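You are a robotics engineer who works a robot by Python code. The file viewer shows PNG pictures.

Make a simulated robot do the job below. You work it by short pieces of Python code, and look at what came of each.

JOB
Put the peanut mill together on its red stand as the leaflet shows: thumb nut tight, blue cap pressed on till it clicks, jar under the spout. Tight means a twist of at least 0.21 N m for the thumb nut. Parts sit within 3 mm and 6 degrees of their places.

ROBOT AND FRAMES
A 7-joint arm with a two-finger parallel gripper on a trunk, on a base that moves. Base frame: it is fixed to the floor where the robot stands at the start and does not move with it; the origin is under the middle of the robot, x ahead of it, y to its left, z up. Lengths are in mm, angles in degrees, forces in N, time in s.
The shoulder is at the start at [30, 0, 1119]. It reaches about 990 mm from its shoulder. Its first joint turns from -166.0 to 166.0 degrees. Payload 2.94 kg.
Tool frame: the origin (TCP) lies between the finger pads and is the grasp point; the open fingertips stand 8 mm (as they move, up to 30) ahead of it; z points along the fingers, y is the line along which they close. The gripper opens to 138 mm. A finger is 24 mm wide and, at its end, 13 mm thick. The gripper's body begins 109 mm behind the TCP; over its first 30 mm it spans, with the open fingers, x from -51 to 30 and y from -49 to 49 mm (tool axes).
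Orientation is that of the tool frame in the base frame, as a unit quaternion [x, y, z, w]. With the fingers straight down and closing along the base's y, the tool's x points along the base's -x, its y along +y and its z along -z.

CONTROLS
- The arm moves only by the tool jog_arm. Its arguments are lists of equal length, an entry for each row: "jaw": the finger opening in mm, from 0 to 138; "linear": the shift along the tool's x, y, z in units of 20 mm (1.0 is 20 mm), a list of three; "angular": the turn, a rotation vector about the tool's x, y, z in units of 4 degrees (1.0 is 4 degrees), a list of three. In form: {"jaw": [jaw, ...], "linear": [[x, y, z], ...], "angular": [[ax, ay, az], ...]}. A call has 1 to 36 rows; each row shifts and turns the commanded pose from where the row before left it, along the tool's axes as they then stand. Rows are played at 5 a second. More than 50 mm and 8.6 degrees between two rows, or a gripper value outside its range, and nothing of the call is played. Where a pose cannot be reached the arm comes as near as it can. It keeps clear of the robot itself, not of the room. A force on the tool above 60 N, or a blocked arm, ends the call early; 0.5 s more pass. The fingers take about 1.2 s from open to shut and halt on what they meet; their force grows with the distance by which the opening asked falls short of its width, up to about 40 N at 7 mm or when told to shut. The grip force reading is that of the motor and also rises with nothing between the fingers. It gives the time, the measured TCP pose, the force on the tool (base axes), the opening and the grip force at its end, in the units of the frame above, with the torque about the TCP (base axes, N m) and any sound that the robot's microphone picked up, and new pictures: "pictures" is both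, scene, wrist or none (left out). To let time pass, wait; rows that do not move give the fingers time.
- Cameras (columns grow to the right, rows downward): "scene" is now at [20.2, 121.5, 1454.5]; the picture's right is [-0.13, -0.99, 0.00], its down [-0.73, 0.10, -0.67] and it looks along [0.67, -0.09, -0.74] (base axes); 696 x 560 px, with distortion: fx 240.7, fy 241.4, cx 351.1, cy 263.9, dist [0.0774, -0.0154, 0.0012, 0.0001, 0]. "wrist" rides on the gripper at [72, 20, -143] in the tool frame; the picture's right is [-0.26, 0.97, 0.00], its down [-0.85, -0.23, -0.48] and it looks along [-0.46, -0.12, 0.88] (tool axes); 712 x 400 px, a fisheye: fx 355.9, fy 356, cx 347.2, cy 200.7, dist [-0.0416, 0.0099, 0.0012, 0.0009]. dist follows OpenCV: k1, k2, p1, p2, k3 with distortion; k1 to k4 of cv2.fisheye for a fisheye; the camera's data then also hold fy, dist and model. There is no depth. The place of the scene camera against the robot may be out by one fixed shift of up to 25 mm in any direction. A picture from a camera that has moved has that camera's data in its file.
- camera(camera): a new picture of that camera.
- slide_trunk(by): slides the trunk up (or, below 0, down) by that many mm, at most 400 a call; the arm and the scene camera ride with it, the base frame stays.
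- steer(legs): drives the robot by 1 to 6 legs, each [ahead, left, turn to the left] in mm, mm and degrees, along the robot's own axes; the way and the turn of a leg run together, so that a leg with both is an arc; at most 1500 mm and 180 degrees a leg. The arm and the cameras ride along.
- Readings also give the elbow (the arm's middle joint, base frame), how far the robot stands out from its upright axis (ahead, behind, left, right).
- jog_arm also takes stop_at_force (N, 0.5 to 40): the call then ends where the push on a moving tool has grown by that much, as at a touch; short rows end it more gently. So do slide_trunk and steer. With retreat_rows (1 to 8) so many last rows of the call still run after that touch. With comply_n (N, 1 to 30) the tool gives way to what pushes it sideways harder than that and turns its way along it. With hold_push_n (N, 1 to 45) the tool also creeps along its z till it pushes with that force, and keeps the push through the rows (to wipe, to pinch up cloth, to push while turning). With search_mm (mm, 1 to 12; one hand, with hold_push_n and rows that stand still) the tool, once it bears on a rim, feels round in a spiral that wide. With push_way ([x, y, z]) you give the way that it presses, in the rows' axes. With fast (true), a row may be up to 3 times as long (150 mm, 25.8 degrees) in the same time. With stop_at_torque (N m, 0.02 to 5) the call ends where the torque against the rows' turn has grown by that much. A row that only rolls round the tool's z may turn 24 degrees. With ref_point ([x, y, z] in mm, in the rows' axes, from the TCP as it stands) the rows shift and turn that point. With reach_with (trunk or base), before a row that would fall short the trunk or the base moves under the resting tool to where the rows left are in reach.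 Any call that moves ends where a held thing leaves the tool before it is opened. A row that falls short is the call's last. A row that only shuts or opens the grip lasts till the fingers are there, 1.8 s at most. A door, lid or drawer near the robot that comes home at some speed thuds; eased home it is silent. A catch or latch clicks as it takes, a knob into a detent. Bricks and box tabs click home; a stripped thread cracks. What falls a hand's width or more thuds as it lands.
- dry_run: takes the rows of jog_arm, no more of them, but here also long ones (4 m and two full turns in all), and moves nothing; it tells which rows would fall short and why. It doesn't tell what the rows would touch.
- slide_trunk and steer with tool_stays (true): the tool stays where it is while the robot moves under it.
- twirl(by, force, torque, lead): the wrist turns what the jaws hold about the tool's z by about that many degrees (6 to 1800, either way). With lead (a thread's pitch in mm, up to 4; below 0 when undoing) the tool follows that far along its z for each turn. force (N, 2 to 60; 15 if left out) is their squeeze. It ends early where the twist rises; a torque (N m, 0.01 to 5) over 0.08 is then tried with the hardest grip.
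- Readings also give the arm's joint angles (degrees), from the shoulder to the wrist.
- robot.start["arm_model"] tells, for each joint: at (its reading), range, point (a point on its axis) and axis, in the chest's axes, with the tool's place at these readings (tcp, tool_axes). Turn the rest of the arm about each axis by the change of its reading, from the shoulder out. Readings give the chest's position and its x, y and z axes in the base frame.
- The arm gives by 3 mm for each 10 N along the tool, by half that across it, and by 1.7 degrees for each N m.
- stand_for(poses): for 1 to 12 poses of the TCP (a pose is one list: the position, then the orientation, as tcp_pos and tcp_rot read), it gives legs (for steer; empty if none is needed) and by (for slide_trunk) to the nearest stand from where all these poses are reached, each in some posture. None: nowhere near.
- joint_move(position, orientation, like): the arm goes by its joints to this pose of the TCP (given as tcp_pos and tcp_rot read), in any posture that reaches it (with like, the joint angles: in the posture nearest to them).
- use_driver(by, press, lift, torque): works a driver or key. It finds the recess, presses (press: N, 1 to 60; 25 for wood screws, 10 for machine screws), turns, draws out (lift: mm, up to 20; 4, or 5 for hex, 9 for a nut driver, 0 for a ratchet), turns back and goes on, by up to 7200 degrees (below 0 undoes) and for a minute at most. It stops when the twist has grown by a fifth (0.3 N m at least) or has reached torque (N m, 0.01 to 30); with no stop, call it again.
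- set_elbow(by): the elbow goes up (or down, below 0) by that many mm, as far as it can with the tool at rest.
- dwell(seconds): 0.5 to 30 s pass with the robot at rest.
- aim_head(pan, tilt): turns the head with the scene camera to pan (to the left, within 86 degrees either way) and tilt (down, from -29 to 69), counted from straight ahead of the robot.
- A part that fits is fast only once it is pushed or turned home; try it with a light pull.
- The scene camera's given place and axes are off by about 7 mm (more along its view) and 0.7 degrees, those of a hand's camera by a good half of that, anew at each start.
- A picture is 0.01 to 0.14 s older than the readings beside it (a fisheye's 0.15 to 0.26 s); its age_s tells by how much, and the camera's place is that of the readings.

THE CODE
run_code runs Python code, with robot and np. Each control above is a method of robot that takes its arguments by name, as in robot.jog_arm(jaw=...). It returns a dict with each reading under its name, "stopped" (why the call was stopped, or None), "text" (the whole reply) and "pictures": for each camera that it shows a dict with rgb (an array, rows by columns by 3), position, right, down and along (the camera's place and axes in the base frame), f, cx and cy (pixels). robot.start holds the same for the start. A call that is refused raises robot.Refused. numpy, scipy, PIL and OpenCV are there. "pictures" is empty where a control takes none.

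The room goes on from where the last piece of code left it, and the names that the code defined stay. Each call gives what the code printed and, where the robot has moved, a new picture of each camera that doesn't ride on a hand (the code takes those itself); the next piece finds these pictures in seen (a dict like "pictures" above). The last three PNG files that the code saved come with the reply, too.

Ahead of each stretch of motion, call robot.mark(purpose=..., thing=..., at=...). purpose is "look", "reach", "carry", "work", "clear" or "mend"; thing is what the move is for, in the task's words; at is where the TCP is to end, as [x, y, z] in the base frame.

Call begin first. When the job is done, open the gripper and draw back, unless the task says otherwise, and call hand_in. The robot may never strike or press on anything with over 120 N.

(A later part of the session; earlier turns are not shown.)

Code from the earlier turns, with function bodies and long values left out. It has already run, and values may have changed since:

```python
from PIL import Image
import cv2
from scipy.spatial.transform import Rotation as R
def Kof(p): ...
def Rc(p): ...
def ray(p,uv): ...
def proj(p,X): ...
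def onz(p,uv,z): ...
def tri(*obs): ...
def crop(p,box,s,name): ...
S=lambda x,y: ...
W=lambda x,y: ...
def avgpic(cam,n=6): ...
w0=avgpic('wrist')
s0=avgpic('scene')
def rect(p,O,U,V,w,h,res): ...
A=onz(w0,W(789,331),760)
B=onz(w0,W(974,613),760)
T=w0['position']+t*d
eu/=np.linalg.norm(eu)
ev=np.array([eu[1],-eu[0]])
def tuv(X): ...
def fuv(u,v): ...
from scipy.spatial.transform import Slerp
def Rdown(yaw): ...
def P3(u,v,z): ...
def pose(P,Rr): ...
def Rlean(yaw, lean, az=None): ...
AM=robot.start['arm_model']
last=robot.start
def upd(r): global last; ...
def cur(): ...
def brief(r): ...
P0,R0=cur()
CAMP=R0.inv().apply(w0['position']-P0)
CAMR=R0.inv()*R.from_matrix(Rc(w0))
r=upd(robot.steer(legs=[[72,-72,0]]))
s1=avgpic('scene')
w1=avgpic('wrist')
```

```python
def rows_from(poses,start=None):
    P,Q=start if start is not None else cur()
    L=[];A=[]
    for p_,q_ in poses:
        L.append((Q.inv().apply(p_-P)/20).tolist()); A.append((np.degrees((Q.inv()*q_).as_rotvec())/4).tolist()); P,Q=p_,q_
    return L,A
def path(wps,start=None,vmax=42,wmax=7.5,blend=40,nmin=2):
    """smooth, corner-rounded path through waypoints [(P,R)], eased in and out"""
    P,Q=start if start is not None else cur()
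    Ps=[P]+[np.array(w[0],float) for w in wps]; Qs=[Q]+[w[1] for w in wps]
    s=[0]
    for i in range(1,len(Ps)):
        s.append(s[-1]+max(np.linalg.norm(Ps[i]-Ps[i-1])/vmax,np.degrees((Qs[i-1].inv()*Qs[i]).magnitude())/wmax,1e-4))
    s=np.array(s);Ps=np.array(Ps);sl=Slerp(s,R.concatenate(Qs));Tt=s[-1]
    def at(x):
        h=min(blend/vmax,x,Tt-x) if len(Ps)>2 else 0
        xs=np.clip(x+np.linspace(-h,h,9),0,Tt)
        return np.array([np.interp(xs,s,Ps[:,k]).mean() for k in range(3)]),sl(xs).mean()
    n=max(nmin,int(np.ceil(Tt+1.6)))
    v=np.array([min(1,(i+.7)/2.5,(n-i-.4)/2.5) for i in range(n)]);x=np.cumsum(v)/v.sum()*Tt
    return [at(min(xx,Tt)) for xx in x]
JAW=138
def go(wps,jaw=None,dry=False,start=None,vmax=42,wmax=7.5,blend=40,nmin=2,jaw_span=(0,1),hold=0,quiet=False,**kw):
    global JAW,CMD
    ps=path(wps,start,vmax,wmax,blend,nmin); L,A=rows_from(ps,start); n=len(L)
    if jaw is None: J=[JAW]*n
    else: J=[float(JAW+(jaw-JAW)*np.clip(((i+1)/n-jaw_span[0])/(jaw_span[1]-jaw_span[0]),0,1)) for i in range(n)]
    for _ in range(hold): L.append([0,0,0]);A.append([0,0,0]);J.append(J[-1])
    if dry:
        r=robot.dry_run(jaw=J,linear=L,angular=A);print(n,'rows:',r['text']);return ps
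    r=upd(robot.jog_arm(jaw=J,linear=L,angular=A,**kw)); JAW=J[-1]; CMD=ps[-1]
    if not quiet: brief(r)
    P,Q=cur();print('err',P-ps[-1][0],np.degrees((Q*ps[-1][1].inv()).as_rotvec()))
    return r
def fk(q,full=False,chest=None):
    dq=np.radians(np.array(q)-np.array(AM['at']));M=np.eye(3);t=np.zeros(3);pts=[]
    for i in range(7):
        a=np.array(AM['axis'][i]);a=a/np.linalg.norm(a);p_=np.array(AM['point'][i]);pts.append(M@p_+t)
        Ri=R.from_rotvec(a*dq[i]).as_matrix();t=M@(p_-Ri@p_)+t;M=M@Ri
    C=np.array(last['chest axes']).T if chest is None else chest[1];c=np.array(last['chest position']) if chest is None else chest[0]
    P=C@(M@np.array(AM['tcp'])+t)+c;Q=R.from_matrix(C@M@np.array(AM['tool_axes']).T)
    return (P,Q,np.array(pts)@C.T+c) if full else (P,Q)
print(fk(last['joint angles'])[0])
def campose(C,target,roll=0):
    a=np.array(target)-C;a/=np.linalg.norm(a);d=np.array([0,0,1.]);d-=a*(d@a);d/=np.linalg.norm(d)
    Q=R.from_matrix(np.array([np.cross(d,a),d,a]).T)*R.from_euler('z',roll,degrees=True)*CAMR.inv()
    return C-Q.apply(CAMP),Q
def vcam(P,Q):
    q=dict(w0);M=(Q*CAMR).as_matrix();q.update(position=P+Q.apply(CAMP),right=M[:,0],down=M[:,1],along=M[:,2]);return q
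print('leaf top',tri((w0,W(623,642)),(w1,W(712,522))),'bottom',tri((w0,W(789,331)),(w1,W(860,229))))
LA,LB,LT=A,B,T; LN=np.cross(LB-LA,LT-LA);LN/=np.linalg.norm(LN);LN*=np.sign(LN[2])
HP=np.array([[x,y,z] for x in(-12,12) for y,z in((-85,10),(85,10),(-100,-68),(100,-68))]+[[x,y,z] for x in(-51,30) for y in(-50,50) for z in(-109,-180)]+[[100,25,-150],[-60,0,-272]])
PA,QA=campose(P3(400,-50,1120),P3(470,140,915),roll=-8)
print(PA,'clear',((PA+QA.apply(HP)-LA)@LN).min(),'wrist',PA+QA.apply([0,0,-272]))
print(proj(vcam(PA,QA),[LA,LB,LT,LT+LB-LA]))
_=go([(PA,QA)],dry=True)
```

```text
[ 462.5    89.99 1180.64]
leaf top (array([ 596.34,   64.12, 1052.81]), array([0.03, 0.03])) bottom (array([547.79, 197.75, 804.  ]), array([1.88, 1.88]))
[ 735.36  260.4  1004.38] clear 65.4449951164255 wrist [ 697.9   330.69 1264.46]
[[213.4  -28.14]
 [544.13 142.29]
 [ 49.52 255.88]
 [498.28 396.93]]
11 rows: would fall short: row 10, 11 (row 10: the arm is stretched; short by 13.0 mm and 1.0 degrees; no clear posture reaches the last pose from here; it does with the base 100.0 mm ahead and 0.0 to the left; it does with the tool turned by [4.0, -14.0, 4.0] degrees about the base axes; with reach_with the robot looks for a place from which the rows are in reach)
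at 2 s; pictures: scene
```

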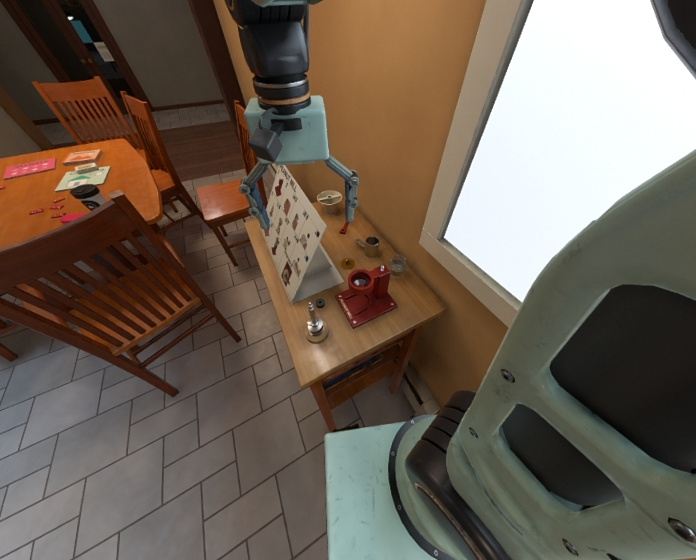

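```python
S1=lambda x,y:(230+(x+.5)/5-.5,140+(y+.5)/5-.5)
pts=[('BR',(277,381),(299,296),(1045,740),(1082,846)),('scr1',(526,285),(582,174),(618,797),(623,909)),('scr2',(606,379),(664,277),(543,684),(550,781)),('scr3',(416,373),(455,275),(789,718),(811,820)),('nut',(674,341),(738,236),(453,712),(451,809)),('ring',(490,432),(549,315),(650,592),(653,694)),('leafA',(789,331),(860,229),(320,712),(310,815)),('leafplate',(610,441),(663,352),(555,623),(570,710)),('barrel',(531,609),(572,540),(686,432),(714,502)),('FL',(1031,622),(1087,565),(85,355),(75,412))]
for n,a,b,c,d in pts:
    print(n,'ww',*tri((w0,W(*a)),(w1,W(*b))),'ss',*tri((s0,S(*c)),(s1,S1(*d))),'w1s1',*tri((w1,W(*b)),(s1,S1(*d))))
print('chairleg',tri((w0,W(1090,128)),(w1,W(1110,92))))
print('leaftop',tri((w1,W(712,522)),(s1,S1(484,434))))
crop(w1,(300,80,500,290),5,'w.png')
```

```text
BR ww [ 471.41 -282.91  782.98] [1.81 1.81] ss [ 446.91 -288.85  812.69] [0.54 0.54] w1s1 [ 481.85 -318.86  741.95] [6.74 6.74]
scr1 ww [453.85   7.68 804.68] [1. 1.] ss [445.43  -6.98 802.69] [0.78 0.78] w1s1 [460.1   -3.55 772.99] [5.74 5.74]
scr2 ww [547.9   44.12 807.58] [0.76 0.76] ss [536.36  27.68 811.98] [0.39 0.39] w1s1 [561.18  33.28 772.91] [7.02 7.02]
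scr3 ww [ 498.83 -115.87  805.12] [1.04 1.04] ss [ 486.58 -131.22  810.92] [0.35 0.35] w1s1 [ 509.91 -137.51  767.68] [5.9 5.9]
nut ww [532.3  106.24 802.63] [0.85 0.85] ss [530.62  91.57 800.37] [1.44 1.44] w1s1 [537.95  99.94 789.29] [6.88 6.88]
ring ww [518.83 -19.28 913.14] [1.61 1.61] ss [513.01 -32.58 919.5 ] [0.48 0.48] w1s1 [528.08 -29.92 896.13] [6.41 6.41]
leafA ww [547.79 197.75 804.  ] [1.88 1.88] ss [535.16 180.03 807.86] [0.35 0.35] w1s1 [559.33 195.68 772.28] [8.66 8.66]
leafplate ww [616.85  22.29 786.46] [0.91 0.91] ss [603.01   7.83 797.9 ] [0. 0.] w1s1 [633.44  11.27 754.83] [6.6 6.6]
barrel ww [730.47 -88.66 862.32] [0.54 0.54] ss [ 736.87 -115.55  854.7 ] [0.02 0.02] w1s1 [ 776.92 -120.04  809.47] [8.91 8.91]
FL ww [996.77 418.49 785.31] [1.1 1.1] ss [877.91 351.1  871.77] [2.3 2.3] w1s1 [909.82 369.33 857.05] [8.08 8.08]
chairleg (array([613.12, 969.09, -48.73]), array([0.58, 0.58]))
leaftop (array([ 621.17,   53.54, 1025.06]), array([6.11, 6.11]))
at 2 s; pictures: w.png
```

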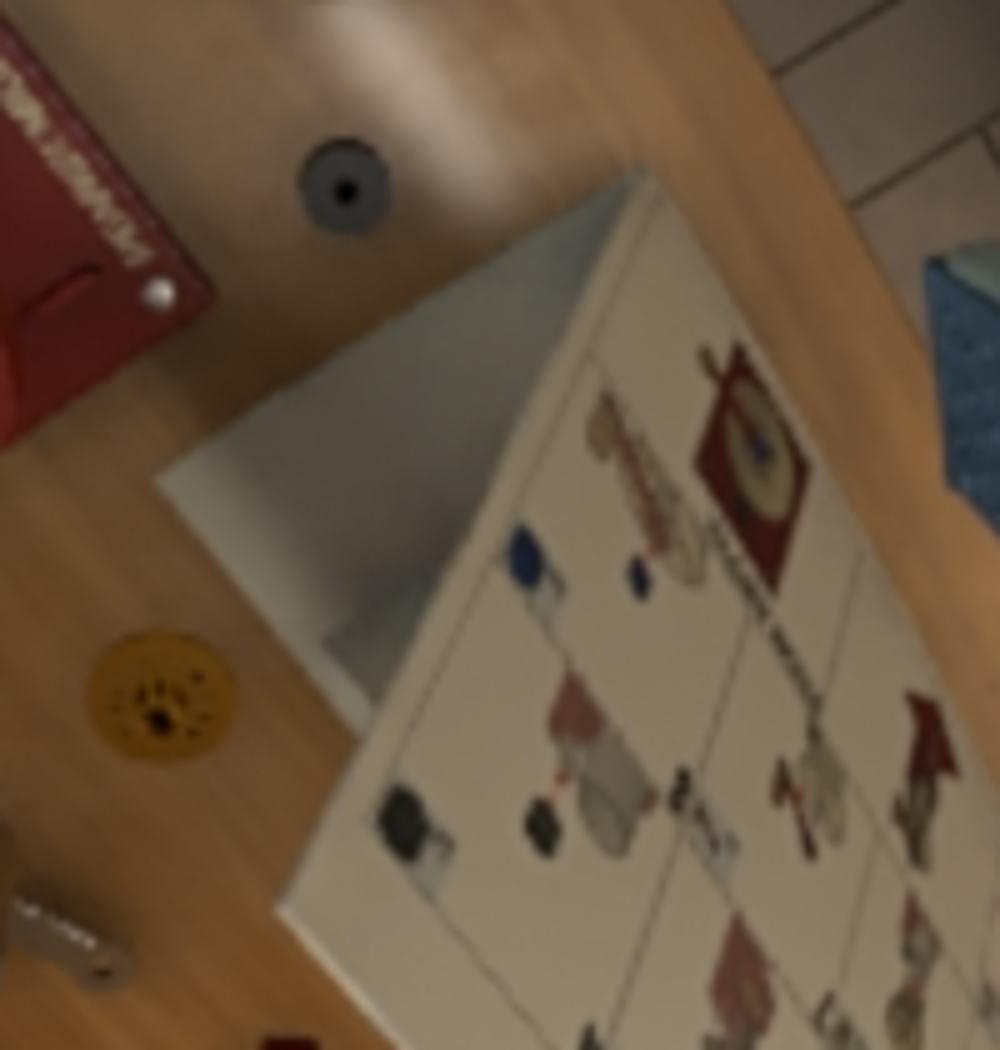

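```python
ZT=790
LA=onz(w0,W(789,331),796);LB=onz(w0,W(974,613),796);LT=np.array([598,63,1051.])
LN=np.cross(LB-LA,LT-LA);LN/=np.linalg.norm(LN);LN*=np.sign(LN[2])
print(tuv(LA),tuv(LB),tuv(LT),LN)
PA,QA=campose(P3(345,-35,1125),P3(430,115,900),roll=8)
print(PA,'clear',((PA+QA.apply(HP)-LA)@LN).min(),'wrist',PA+QA.apply([0,0,-272]))
print(proj(vcam(PA,QA),[LA,LB,LT,LT+LB-LA]))
def leafclear(ps):
    Uu=(LB-LA);lu=np.linalg.norm(Uu);Uu=Uu/lu;Vv=np.cross(LN,Uu);Vv*=np.sign(Vv[2]);lv=(LT-LA)@Vv;out=[]
    for P,Q in ps:
        X=P+Q.apply(HP)-LA;a=X@Uu;b=X@Vv;c=X@LN
        out.append(np.sqrt((a-np.clip(a,0,lu))**2+(b-np.clip(b,0,lv))**2+c**2).min())
    return np.array(out)
mid=(np.array([590,230,1120.]),Slerp([0,1],R.concatenate([cur()[1],QA]))(0.6))
ps=go([mid,(PA,QA)],dry=True);print(leafclear(ps))
```

```text
[241.    51.88] [651.58  52.05] [239.87 194.07] [-0.3   0.82  0.49]
[690.3  250.44 995.87] clear 38.208301179298665 wrist [ 644.09  265.12 1263.51]
[[179.96  29.88]
 [523.11 159.72]
 [ 49.45 355.18]
 [530.34 409.49]]
11 rows: every row is in reach
[172.88 153.02 127.06 107.75  99.21  95.46  85.36  68.86  52.5   42.1   38.21]
at 2 s; pictures: scene
```

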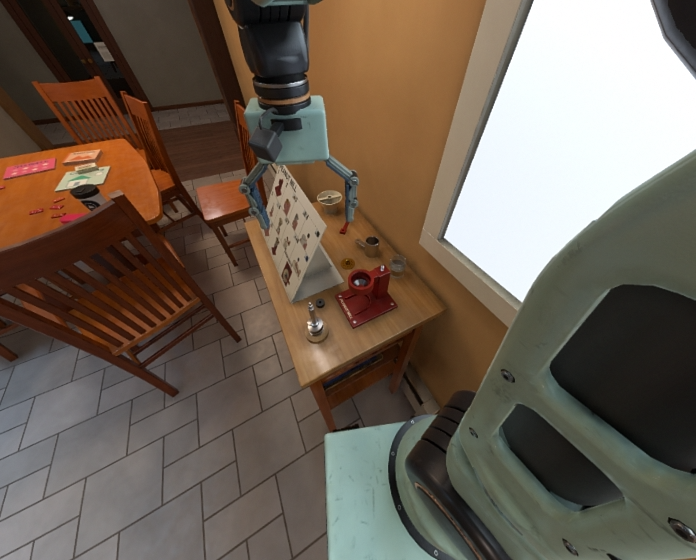

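```python
PA,QA=campose(P3(350,-55,1130),P3(440,140,955),roll=12)
print(PA,'wrist',PA+QA.apply([0,0,-272]));print(proj(vcam(PA,QA),[LA,LB,LT,LT+LB-LA]))
mid=(np.array([590,225,1130.]),Slerp([0,1],R.concatenate([cur()[1],QA]))(0.6))
ps=go([mid,(PA,QA)],dry=True);cl=leafclear(ps);print(cl)
if cl.min()>40:
    robot.mark(purpose='look',thing='leaflet',at=PA.tolist())
    go([mid,(PA,QA)])
    w2=avgpic('wrist');st2=last;crop(w2,(0,0,712,400),2,'w.png')
    Uu=(LA-LB)/np.linalg.norm(LA-LB);Vv=(LA-LT)/np.linalg.norm(LA-LT)
    Image.fromarray(rect(w2,LT+LB-LA-10*Uu-10*Vv,Uu,Vv,435,320,0.3)).save('l.png')
```

```text
[ 701.8   245.98 1026.72] wrist [ 607.06  301.74 1275.52]
[[147.91  -2.83]
 [507.82  69.64]
 [ 86.03 330.36]
 [533.62 316.15]]
10 rows: every row is in reach
[172.85 153.13 128.16 111.45 104.74  97.06  82.11  66.29  56.24  52.48]
{'stopped': None, 'clock': 4.1, 'tcp_pos': [700.3, 245.5, 1025.8], 'tcp_rot': [0.329, 0.922, -0.04, 0.2], 'force': [-0.3, -0.3, -0.7], 'moment': [0.0, 0.03, 0.01], 'grip_width': 137.8, 'grip_force': 0.1, 'joint angles': [-44.1, 46.8, -15.1, 60.8, -11.5, 63.8, 78.1], 'elbow': [312.9, 118.9, 1340.3]}
  > joints allow a turn about the tool's z of: [120.0, -270.0]
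err [-1.5  -0.48 -0.92] [ 0.02  0.33 -0.12]
at 4 s; pictures: scene, w.png, l.png
```

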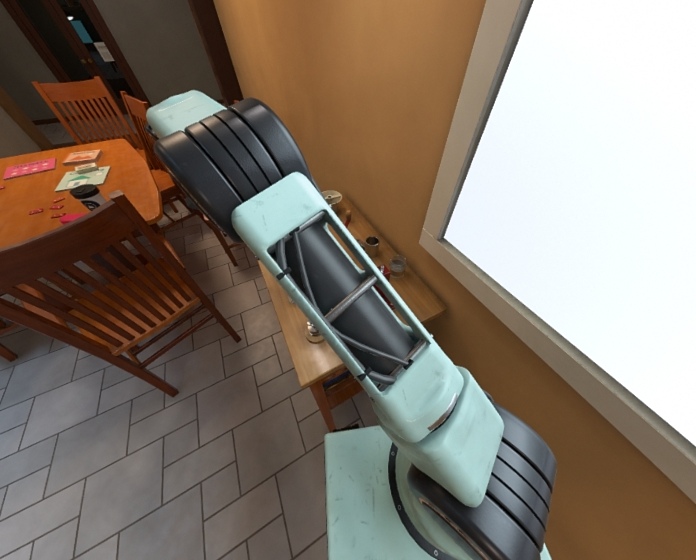

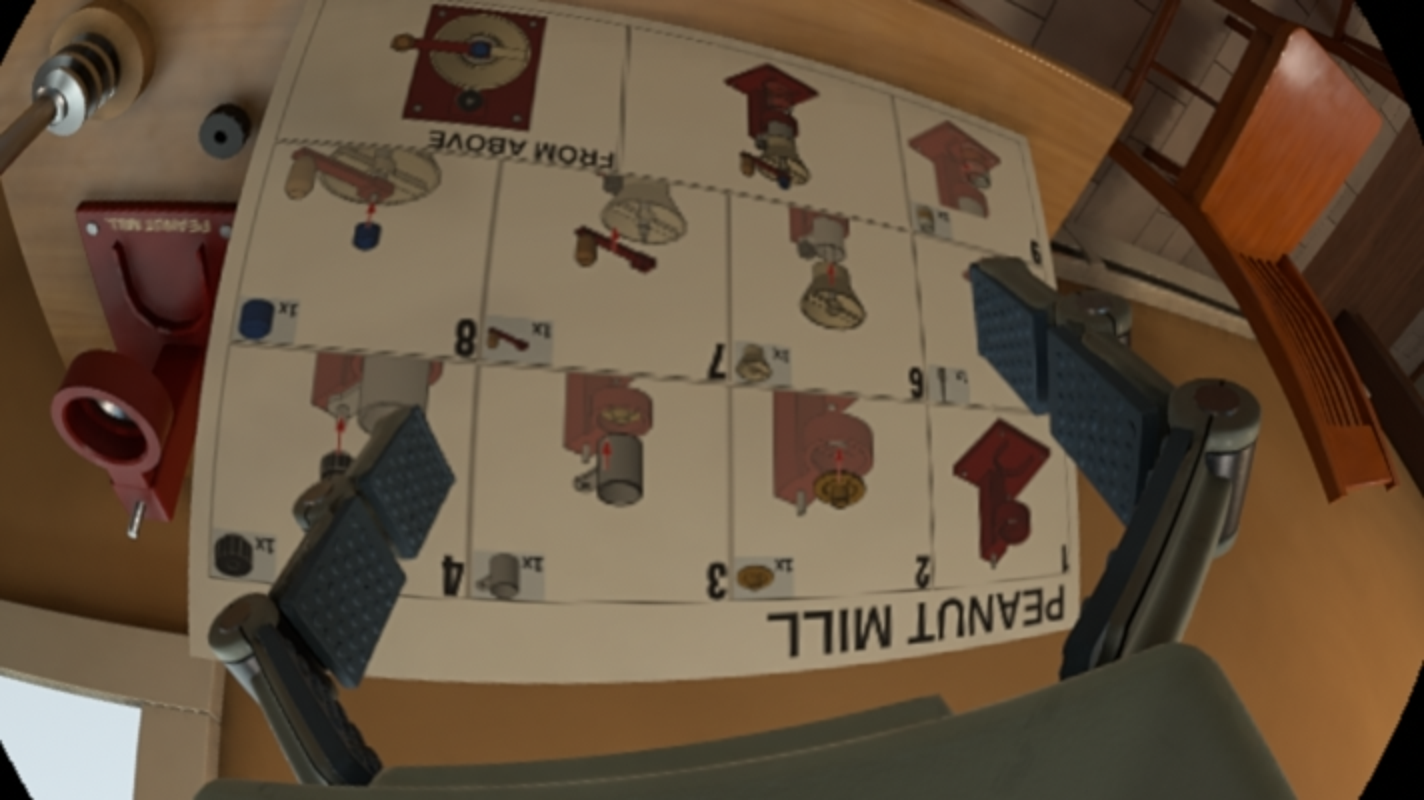

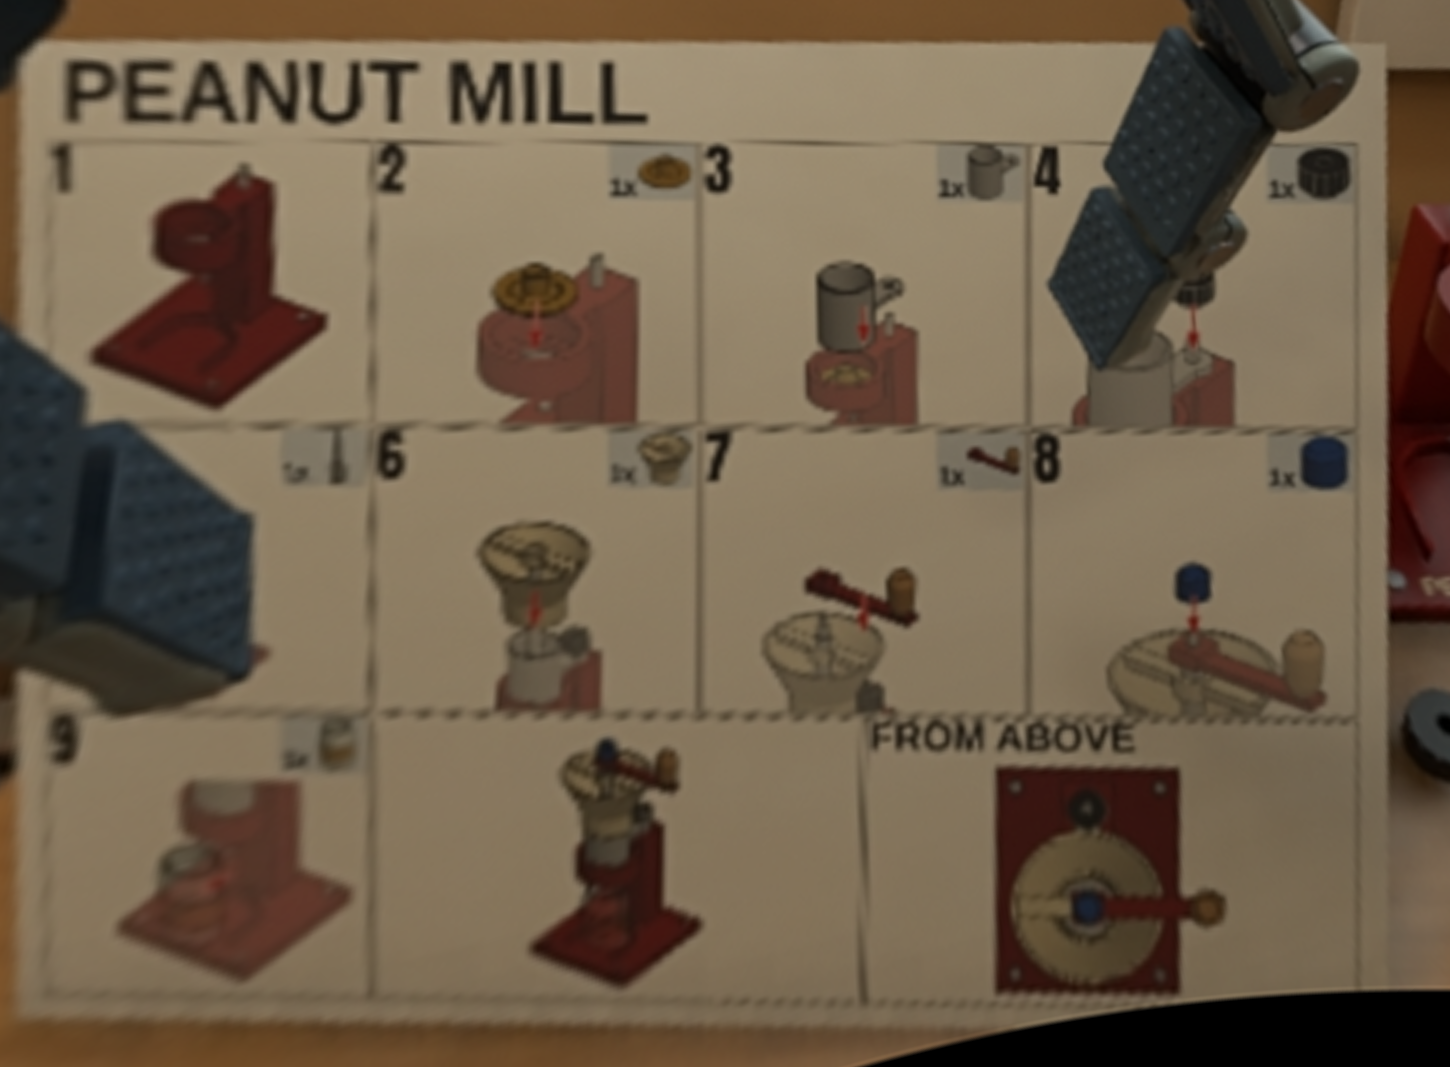

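```python
w2=avgpic('wrist',16)
def enh(a,g=1.5,sh=0,sig=4):
    a=a.astype(float)
    if sh: a=a+sh*(a-cv2.GaussianBlur(a,(0,0),sig))
    return np.clip(a*g,0,255).astype(np.uint8)
O=LT+LB-LA-10*Uu-10*Vv
def panel(x,y,w=260,h=260): return enh(rect(w2,O+x*.3*Uu+y*.3*Vv,Uu,Vv,w*.3,h*.3,0.15),1.5,1.0,7)[:520,:520]
im=np.vstack([np.hstack([panel(430,190),panel(740,190),panel(410,470)]),np.hstack([panel(720,470),panel(1090,490),panel(980,750)])])
Image.fromarray(im).save('l.png')
Image.fromarray(np.hstack([panel(105,730),panel(490,730),panel(80,155)])).save('l2.png')
crop(enh(w2['rgb'],1.3),(0,0,160,290),4,'w.png')
for n,a,b in [('scr1',(582,174),(92,229)),('scr2',(664,277),(227,232)),('nut',(738,236),(220,137)),('ring',(549,315),(107,431)),('stud',(464,389),(133,534)),('leaftop',(712,522),(190,655)),('FL',(1087,565),(1132,104))]:
    X,e=tri((w1,W(*a)),(w2,W(*b)));print(n,X,tuv(X),e)
```

```text
scr1 [456.13   6.45 797.6 ] [ 87.2  197.89] [0.85 0.85]
scr2 [552.86  42.54 797.24] [190.43 197.6 ] [1.36 1.36]
nut [534.   106.31 801.36] [194.87 131.24] [0.84 0.84]
ring [521.19 -18.87 913.52] [139.43 244.2 ] [1.41 1.41]
stud [544.59 -82.16 938.14] [139.42 311.68] [1.32 1.32]
leaftop [ 601.7    62.84 1046.73] [243.29 195.5 ] [0.61 0.61]
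FL [1000.07  420.99  781.62] [741.17  -2.21] [1.56 1.56]
at 4 s; pictures: l.png, l2.png, w.png
```

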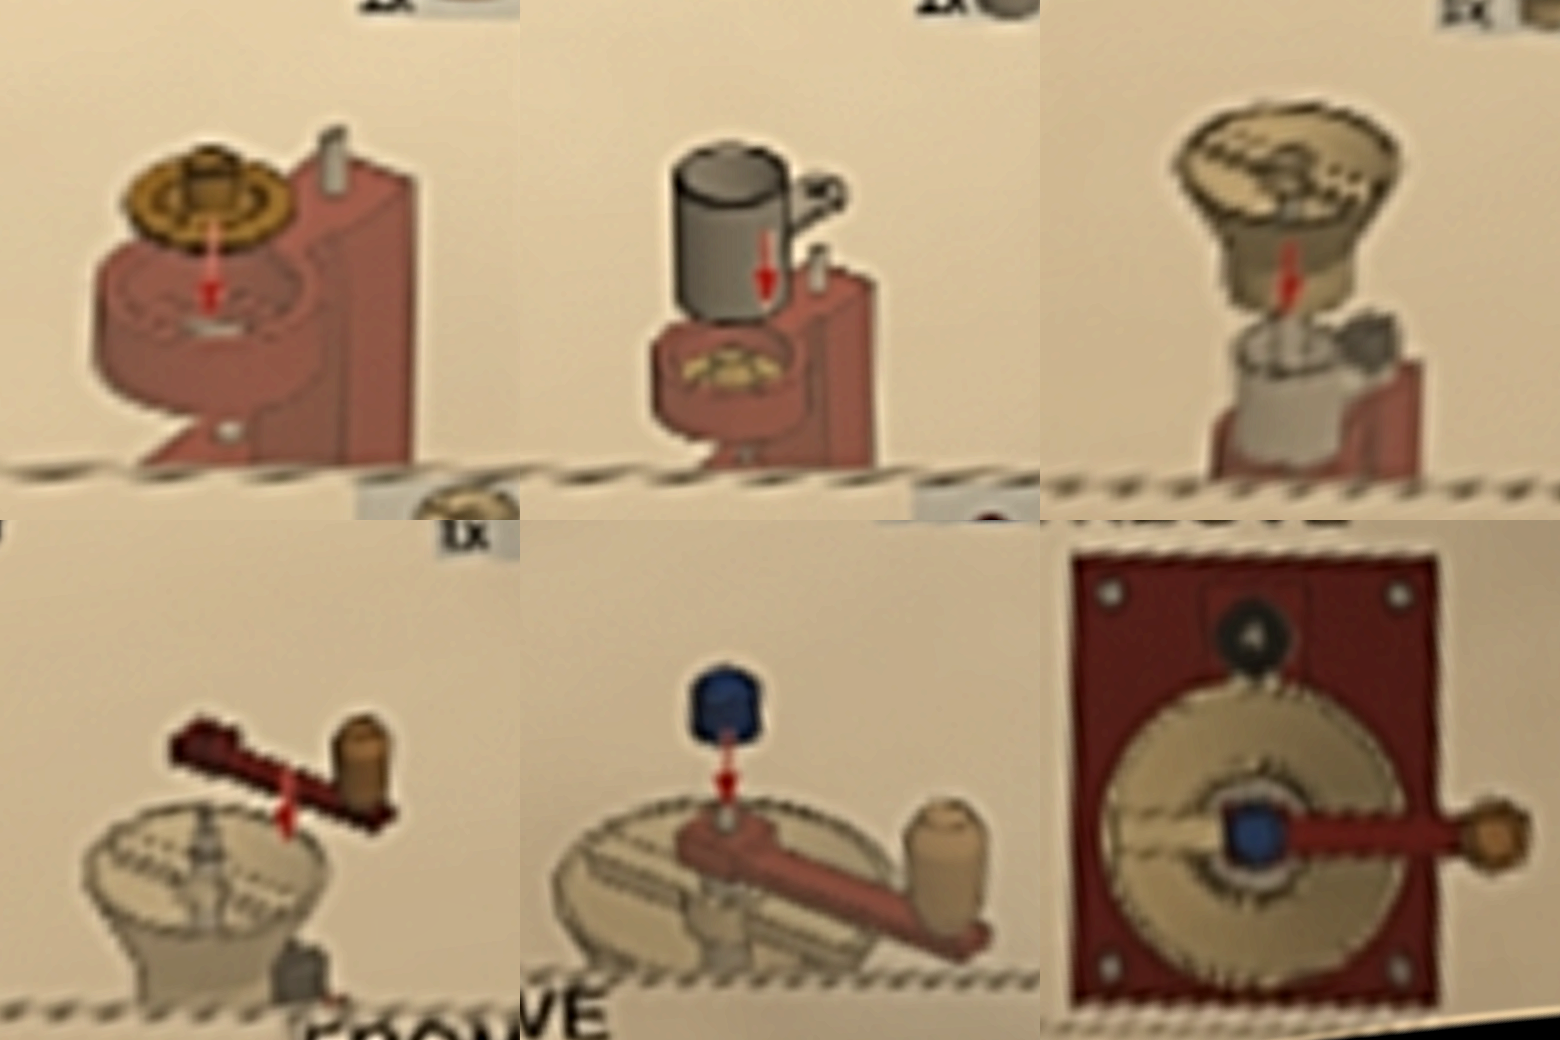

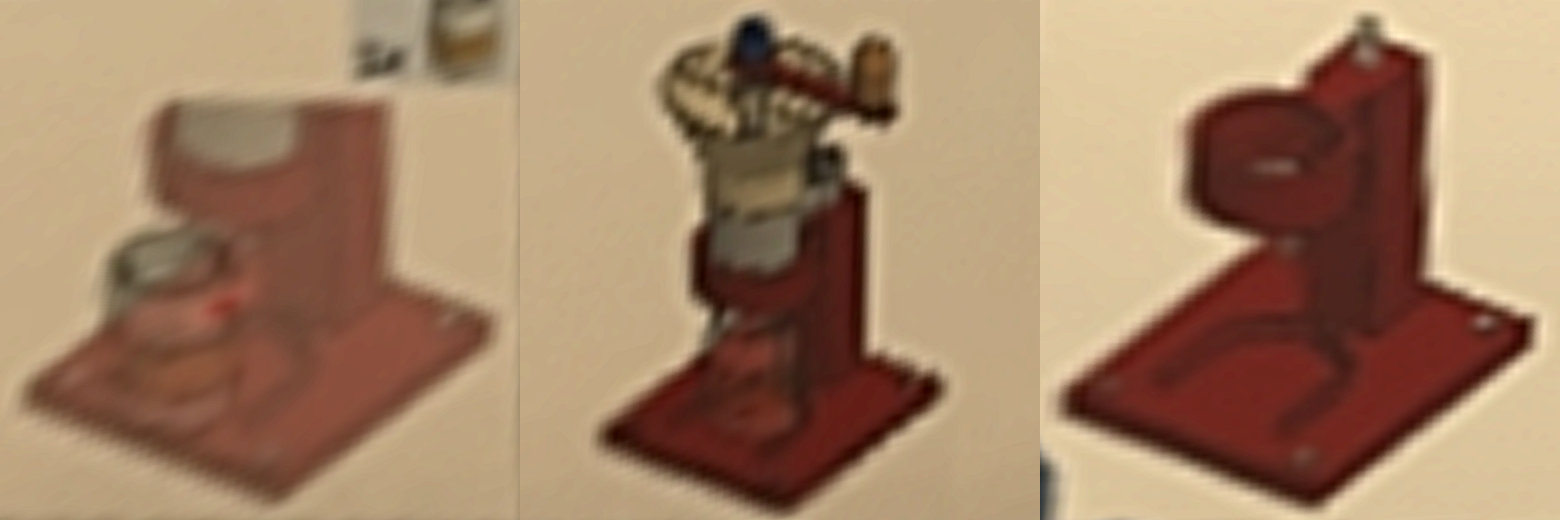

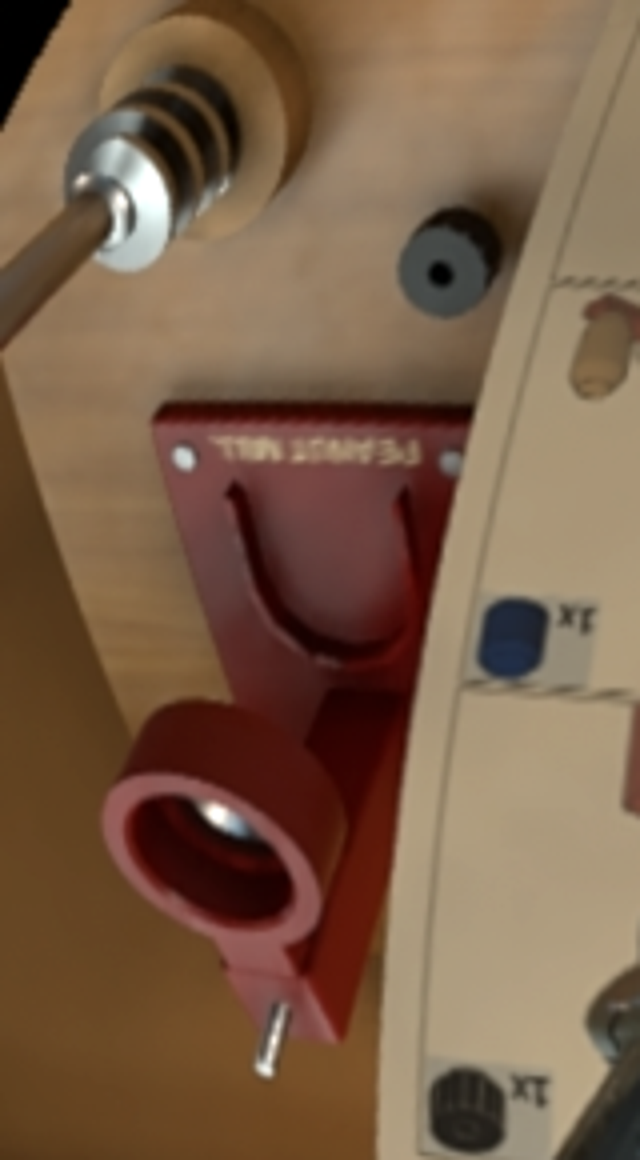

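```python
LT=np.array([601.7,62.8,1047.]);LA=onz(w1,W(860,229),790);LB=LA+np.r_[eu,0]*412
LN=np.cross(LB-LA,LT-LA);LN/=np.linalg.norm(LN);LN*=np.sign(LN[2])
def toolfromcam(p):
    Q=R.from_matrix(Rc(p))*CAMR.inv();return p['position']-Q.apply(CAMP),Q
print(toolfromcam(w1)[0],toolfromcam(w2)[0],toolfromcam(w2)[1].as_quat().round(4).tolist(),fk(last['joint angles'])[0])
YU=20.3
wp=[(P3(215,90,1125),Rdown(-5)),(P3(175,275,1075),Rdown(YU))]
ps=go(wp,dry=True,blend=60);cl=leafclear(ps);print(cl)
if cl.min()>40:
    robot.mark(purpose='reach',thing='brass grinding plate',at=P3(308,283,800).tolist())
    go(wp,blend=60)
    w3=avgpic('wrist',10);st3=last;crop(enh(w3['rgb'],1.3),(0,0,712,400),2,'w.png')
    print(toolfromcam(w3)[0],fk(last['joint angles'])[0])
```

```text
[ 462.54   89.83 1180.36] [ 699.61  243.51 1026.28] [0.3288, 0.9215, -0.0397, 0.2028] [ 700.57  245.93 1026.44]
12 rows: every row is in reach
[54.61 54.05 53.43 53.14 60.75 71.83 78.99 89.29 92.05 65.92 60.76 62.15]
{'stopped': None, 'clock': 7.0, 'tcp_pos': [565.0, -37.0, 1074.6], 'tcp_rot': [-0.175, 0.985, 0.0, 0.001], 'force': [0.0, 0.4, 0.2], 'moment': [0.01, 0.0, -0.01], 'grip_width': 137.8, 'grip_force': 0.1, 'joint angles': [-9.0, 15.9, -5.7, 97.8, 1.8, 66.3, -17.4], 'elbow': [232.1, -53.6, 1454.1]}
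  > joints allow a turn about the tool's z of: [200.0, -160.0]
err [-0.23 -1.59 -0.4 ] [ 0.02 -0.11 -0.15]
[ 567.27  -36.97 1075.62] [ 566.58  -35.98 1075.45]
at 7 s; pictures: scene, w.png
```

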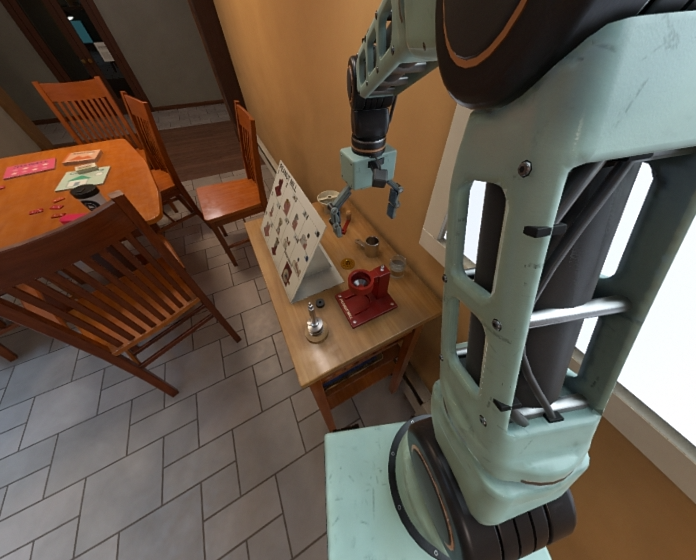

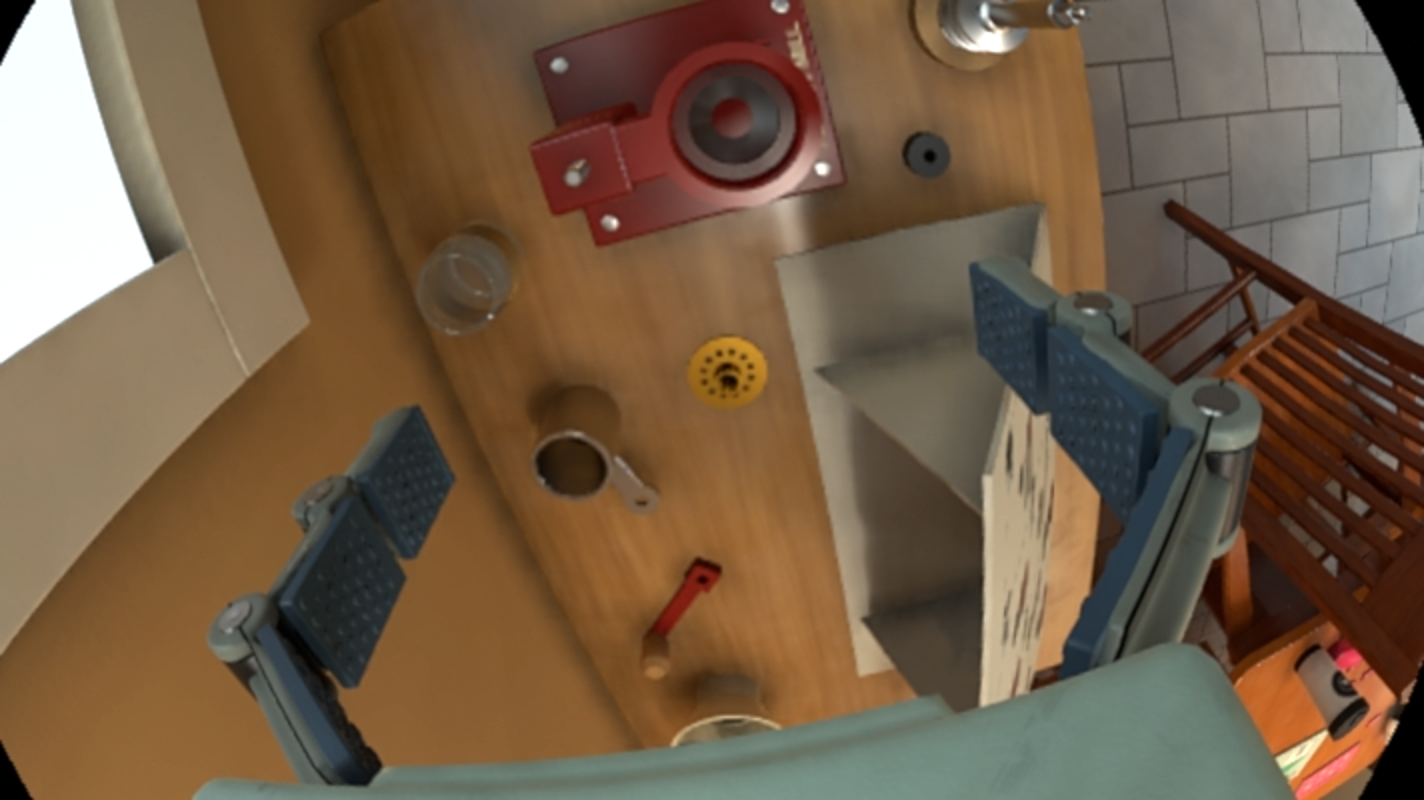

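```python
from PIL import ImageDraw
def topview(p,u,v,z,half=50,res=0.2,grid=10,g=1.3,marks=()):
    # picture: right = +v, up = +u
    a=enh(rect(p,P3(u+half,v-half,z),np.r_[ev,0],np.r_[-eu,0],2*half,2*half,res),g)
    im=Image.fromarray(a);d=ImageDraw.Draw(im);n=im.width
    for k in range(int(np.ceil((v-half)/grid)),int((v+half)/grid)+1):
        x=(k*grid-v+half)/res;d.line([x,0,x,8],fill='cyan');d.text((x+2,8),str(k*grid),fill='cyan')
        for j in range(int(np.ceil((u-half)/grid)),int((u+half)/grid)+1):
            y=(u+half-j*grid)/res;d.point([(x,y),(x+1,y),(x,y+1),(x-1,y),(x,y-1)],fill='cyan')
    for j in range(int(np.ceil((u-half)/grid)),int((u+half)/grid)+1):
        y=(u+half-j*grid)/res;d.line([0,y,8,y],fill='cyan');d.text((10,y-5),str(j*grid),fill='cyan')
    for mu,mv,mr in marks:
        x=(mv-v+half)/res;y=(u+half-mu)/res;rr=mr/res;d.ellipse([x-rr,y-rr,x+rr,y+rr],outline='lime')
    return np.array(im)
def uvz(X): return np.r_[tuv(X),X[2]]
for n,obs in [('scr1',[(w1,(582,174)),(w2,(92,229)),(w3,(780,5))]),('scr2',[(w1,(664,277)),(w2,(227,232)),(w3,(822,169))]),('scr3',[(w1,(455,275)),(w3,(559,65))]),('nut',[(w1,(738,236)),(w2,(220,137)),(w3,(930,156))]),('stud',[(w1,(464,389)),(w2,(133,534)),(w3,(573,179))]),('plate',[(w0,(615,516)),(w1,(664,439)),(w3,(728,372))]),('hub',[(w1,(664,448)),(w3,(729,381))]),('leafplate',[(w1,(663,352)),(w3,(775,260))]),('leafA',[(w1,(860,229)),(w3,(1045,203))]),('barrel',[(w0,(531,609)),(w1,(572,540)),(w3,(572,465))]),('lug',[(w1,(641,547)),(w3,(643,501))]),('crankhole',[(w1,(715,589)),(w3,(702,578))]),('knob',[(w1,(704,665)),(w3,(656,670))])]:
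    X,e=tri(*[(p_,W(*a)) for p_,a in obs]);print(n,uvz(X),e)
Image.fromarray(np.hstack([topview(w3,139,265,913,70),topview(w1,139,265,913,70)])).save('a.png')
Image.fromarray(np.hstack([topview(w3,310,287,788,35,.1),topview(w3,345,385,845,70)])).save('b.png')
```

```text
scr1 [ 87.01 199.12 796.05] [1.59 0.72 1.26]
scr2 [190.58 198.85 795.74] [2.06 0.99 1.23]
scr3 [ 87.05 334.57 788.93] [0.58 0.58]
nut [195.13 131.78 800.65] [1.28 0.58 0.89]
stud [139.28 314.1  936.87] [2.45 0.98 1.79]
plate [312.82 289.15 784.78] [1.18 0.51 0.86]
hub [314.38 289.19 797.47] [0.12 0.12]
leafplate [246.42 240.55 779.52] [0.23 0.23]
leafA [246.92  48.58 783.88] [1.36 1.36]
barrel [320.85 394.5  846.62] [1.1  1.66 0.61]
lug [388.52 371.73 803.69] [0.38 0.38]
crankhole [486.74 353.55 788.52] [0.16 0.16]
knob [546.29 409.48 825.88] [1.62 1.62]
at 7 s; pictures: a.png, b.png
```

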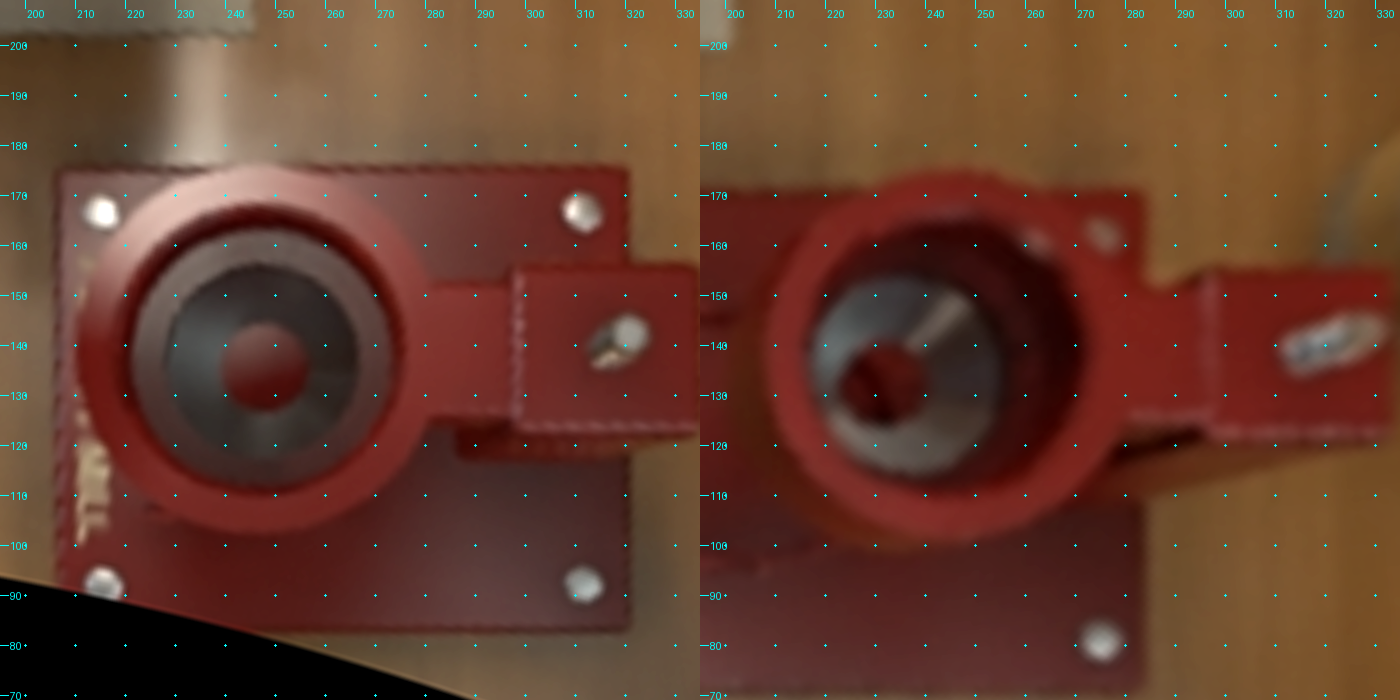

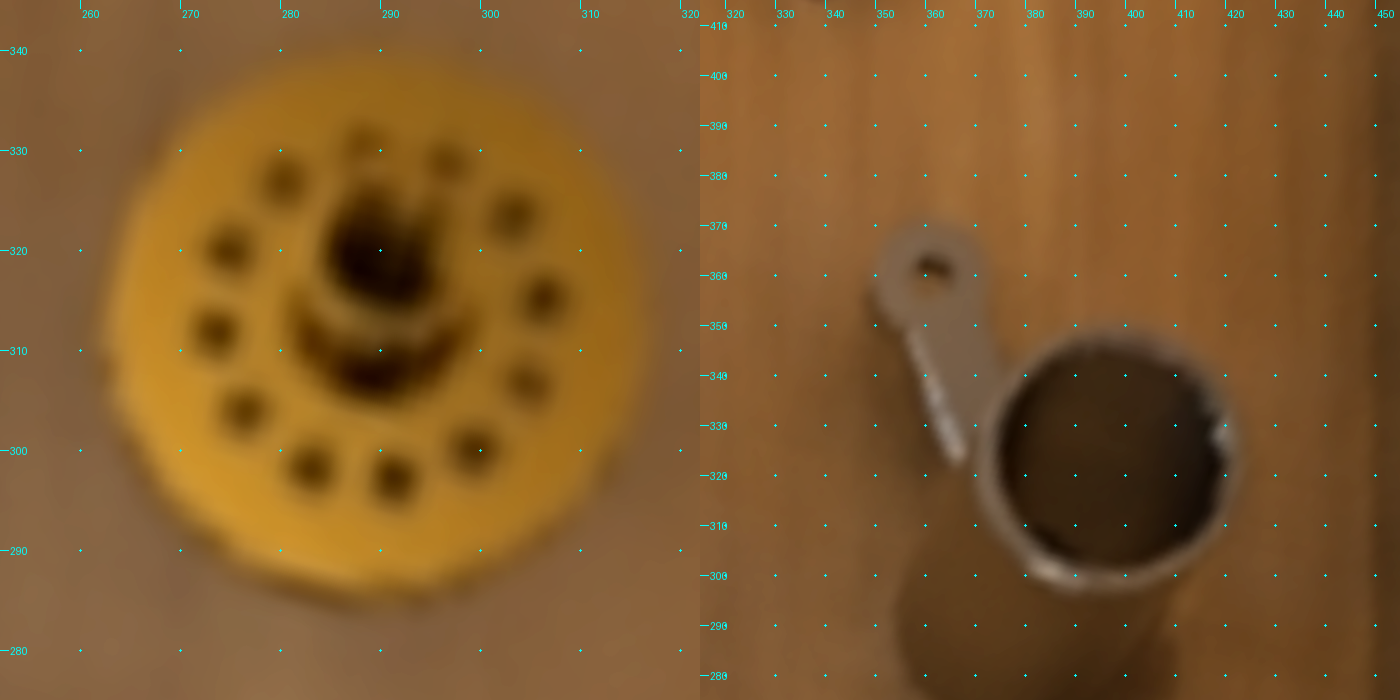

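```python
VIEWS={}
def fuse(st,p=None):
    Pf,Qf=fk(st['joint angles'],chest=(np.array(st['chest position']),np.array(st['chest axes']).T))
    Ps=[Pf,Pf,np.array(st['tcp_pos'])];Qs=[Qf,Qf,R.from_quat(st['tcp_rot'])]
    if p is not None:
        a,b=toolfromcam(p);Ps.append(a);Qs.append(b)
    return np.mean(Ps,0),R.concatenate(Qs).mean()
def cur(): return fuse(last)
def snap(name,n=8,show=True):
    p=avgpic('wrist',n);p['st']=last;p['cmd']=CMD;VIEWS[name]=p
    if show: crop(enh(p['rgb'],1.3),(0,0,712,400),2,name+'.png')
    print(name,'tcp',uvz(last['tcp_pos']),'fk',uvz(fk(last['joint angles'])[0]),'cam',uvz(toolfromcam(p)[0]),'chest',last['chest position'])
    return p
w0['st']=robot.start;w2['st']=st2;w3['st']=st3
w1['st']=dict(robot.start,**{'tcp_pos':[463.6,90.5,1180.7],'chest position':[71.9,-70.9,1119.5]})
VIEWS.update(w0=w0,w1=w1,w2=w2,w3=w3)
print(st2['chest position'],st3['chest position'],st3['chest axes'])
wp=[(P3(235,300,1035),Rdown(YU)),(P3(308,292,930),Rdown(YU))]
go(wp,jaw=50,jaw_span=(0,.8),vmax=35)
w4=snap('w4')
```

```text
[72.1, -71.1, 1119.5] [72.1, -71.1, 1119.5] [[1.0, 0.0, 0.0], [0.0, 1.0, 0.0], [0.0, 0.0, 1.0]]
{'stopped': None, 'clock': 9.0, 'tcp_pos': [695.5, -3.8, 929.6], 'tcp_rot': [-0.179, 0.984, -0.002, 0.002], 'force': [0.9, -0.5, -0.1], 'moment': [0.03, 0.02, -0.04], 'grip_width': 50.3, 'grip_force': 0.2, 'joint angles': [-10.1, 44.8, -5.7, 76.1, 4.4, 59.0, -16.9], 'elbow': [378.7, -23.7, 1354.1]}
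  > joints allow a turn about the tool's z of: [220.0, -190.0]
err [-0.48  1.45 -0.24] [-0.2  -0.32  0.37]
w4 tcp [308.14 290.54 929.6 ] fk [308.01 290.44 929.84] cam [307.31 291.02 928.85] chest [72.1, -71.2, 1119.6]
at 9 s; pictures: scene, w4.png
```

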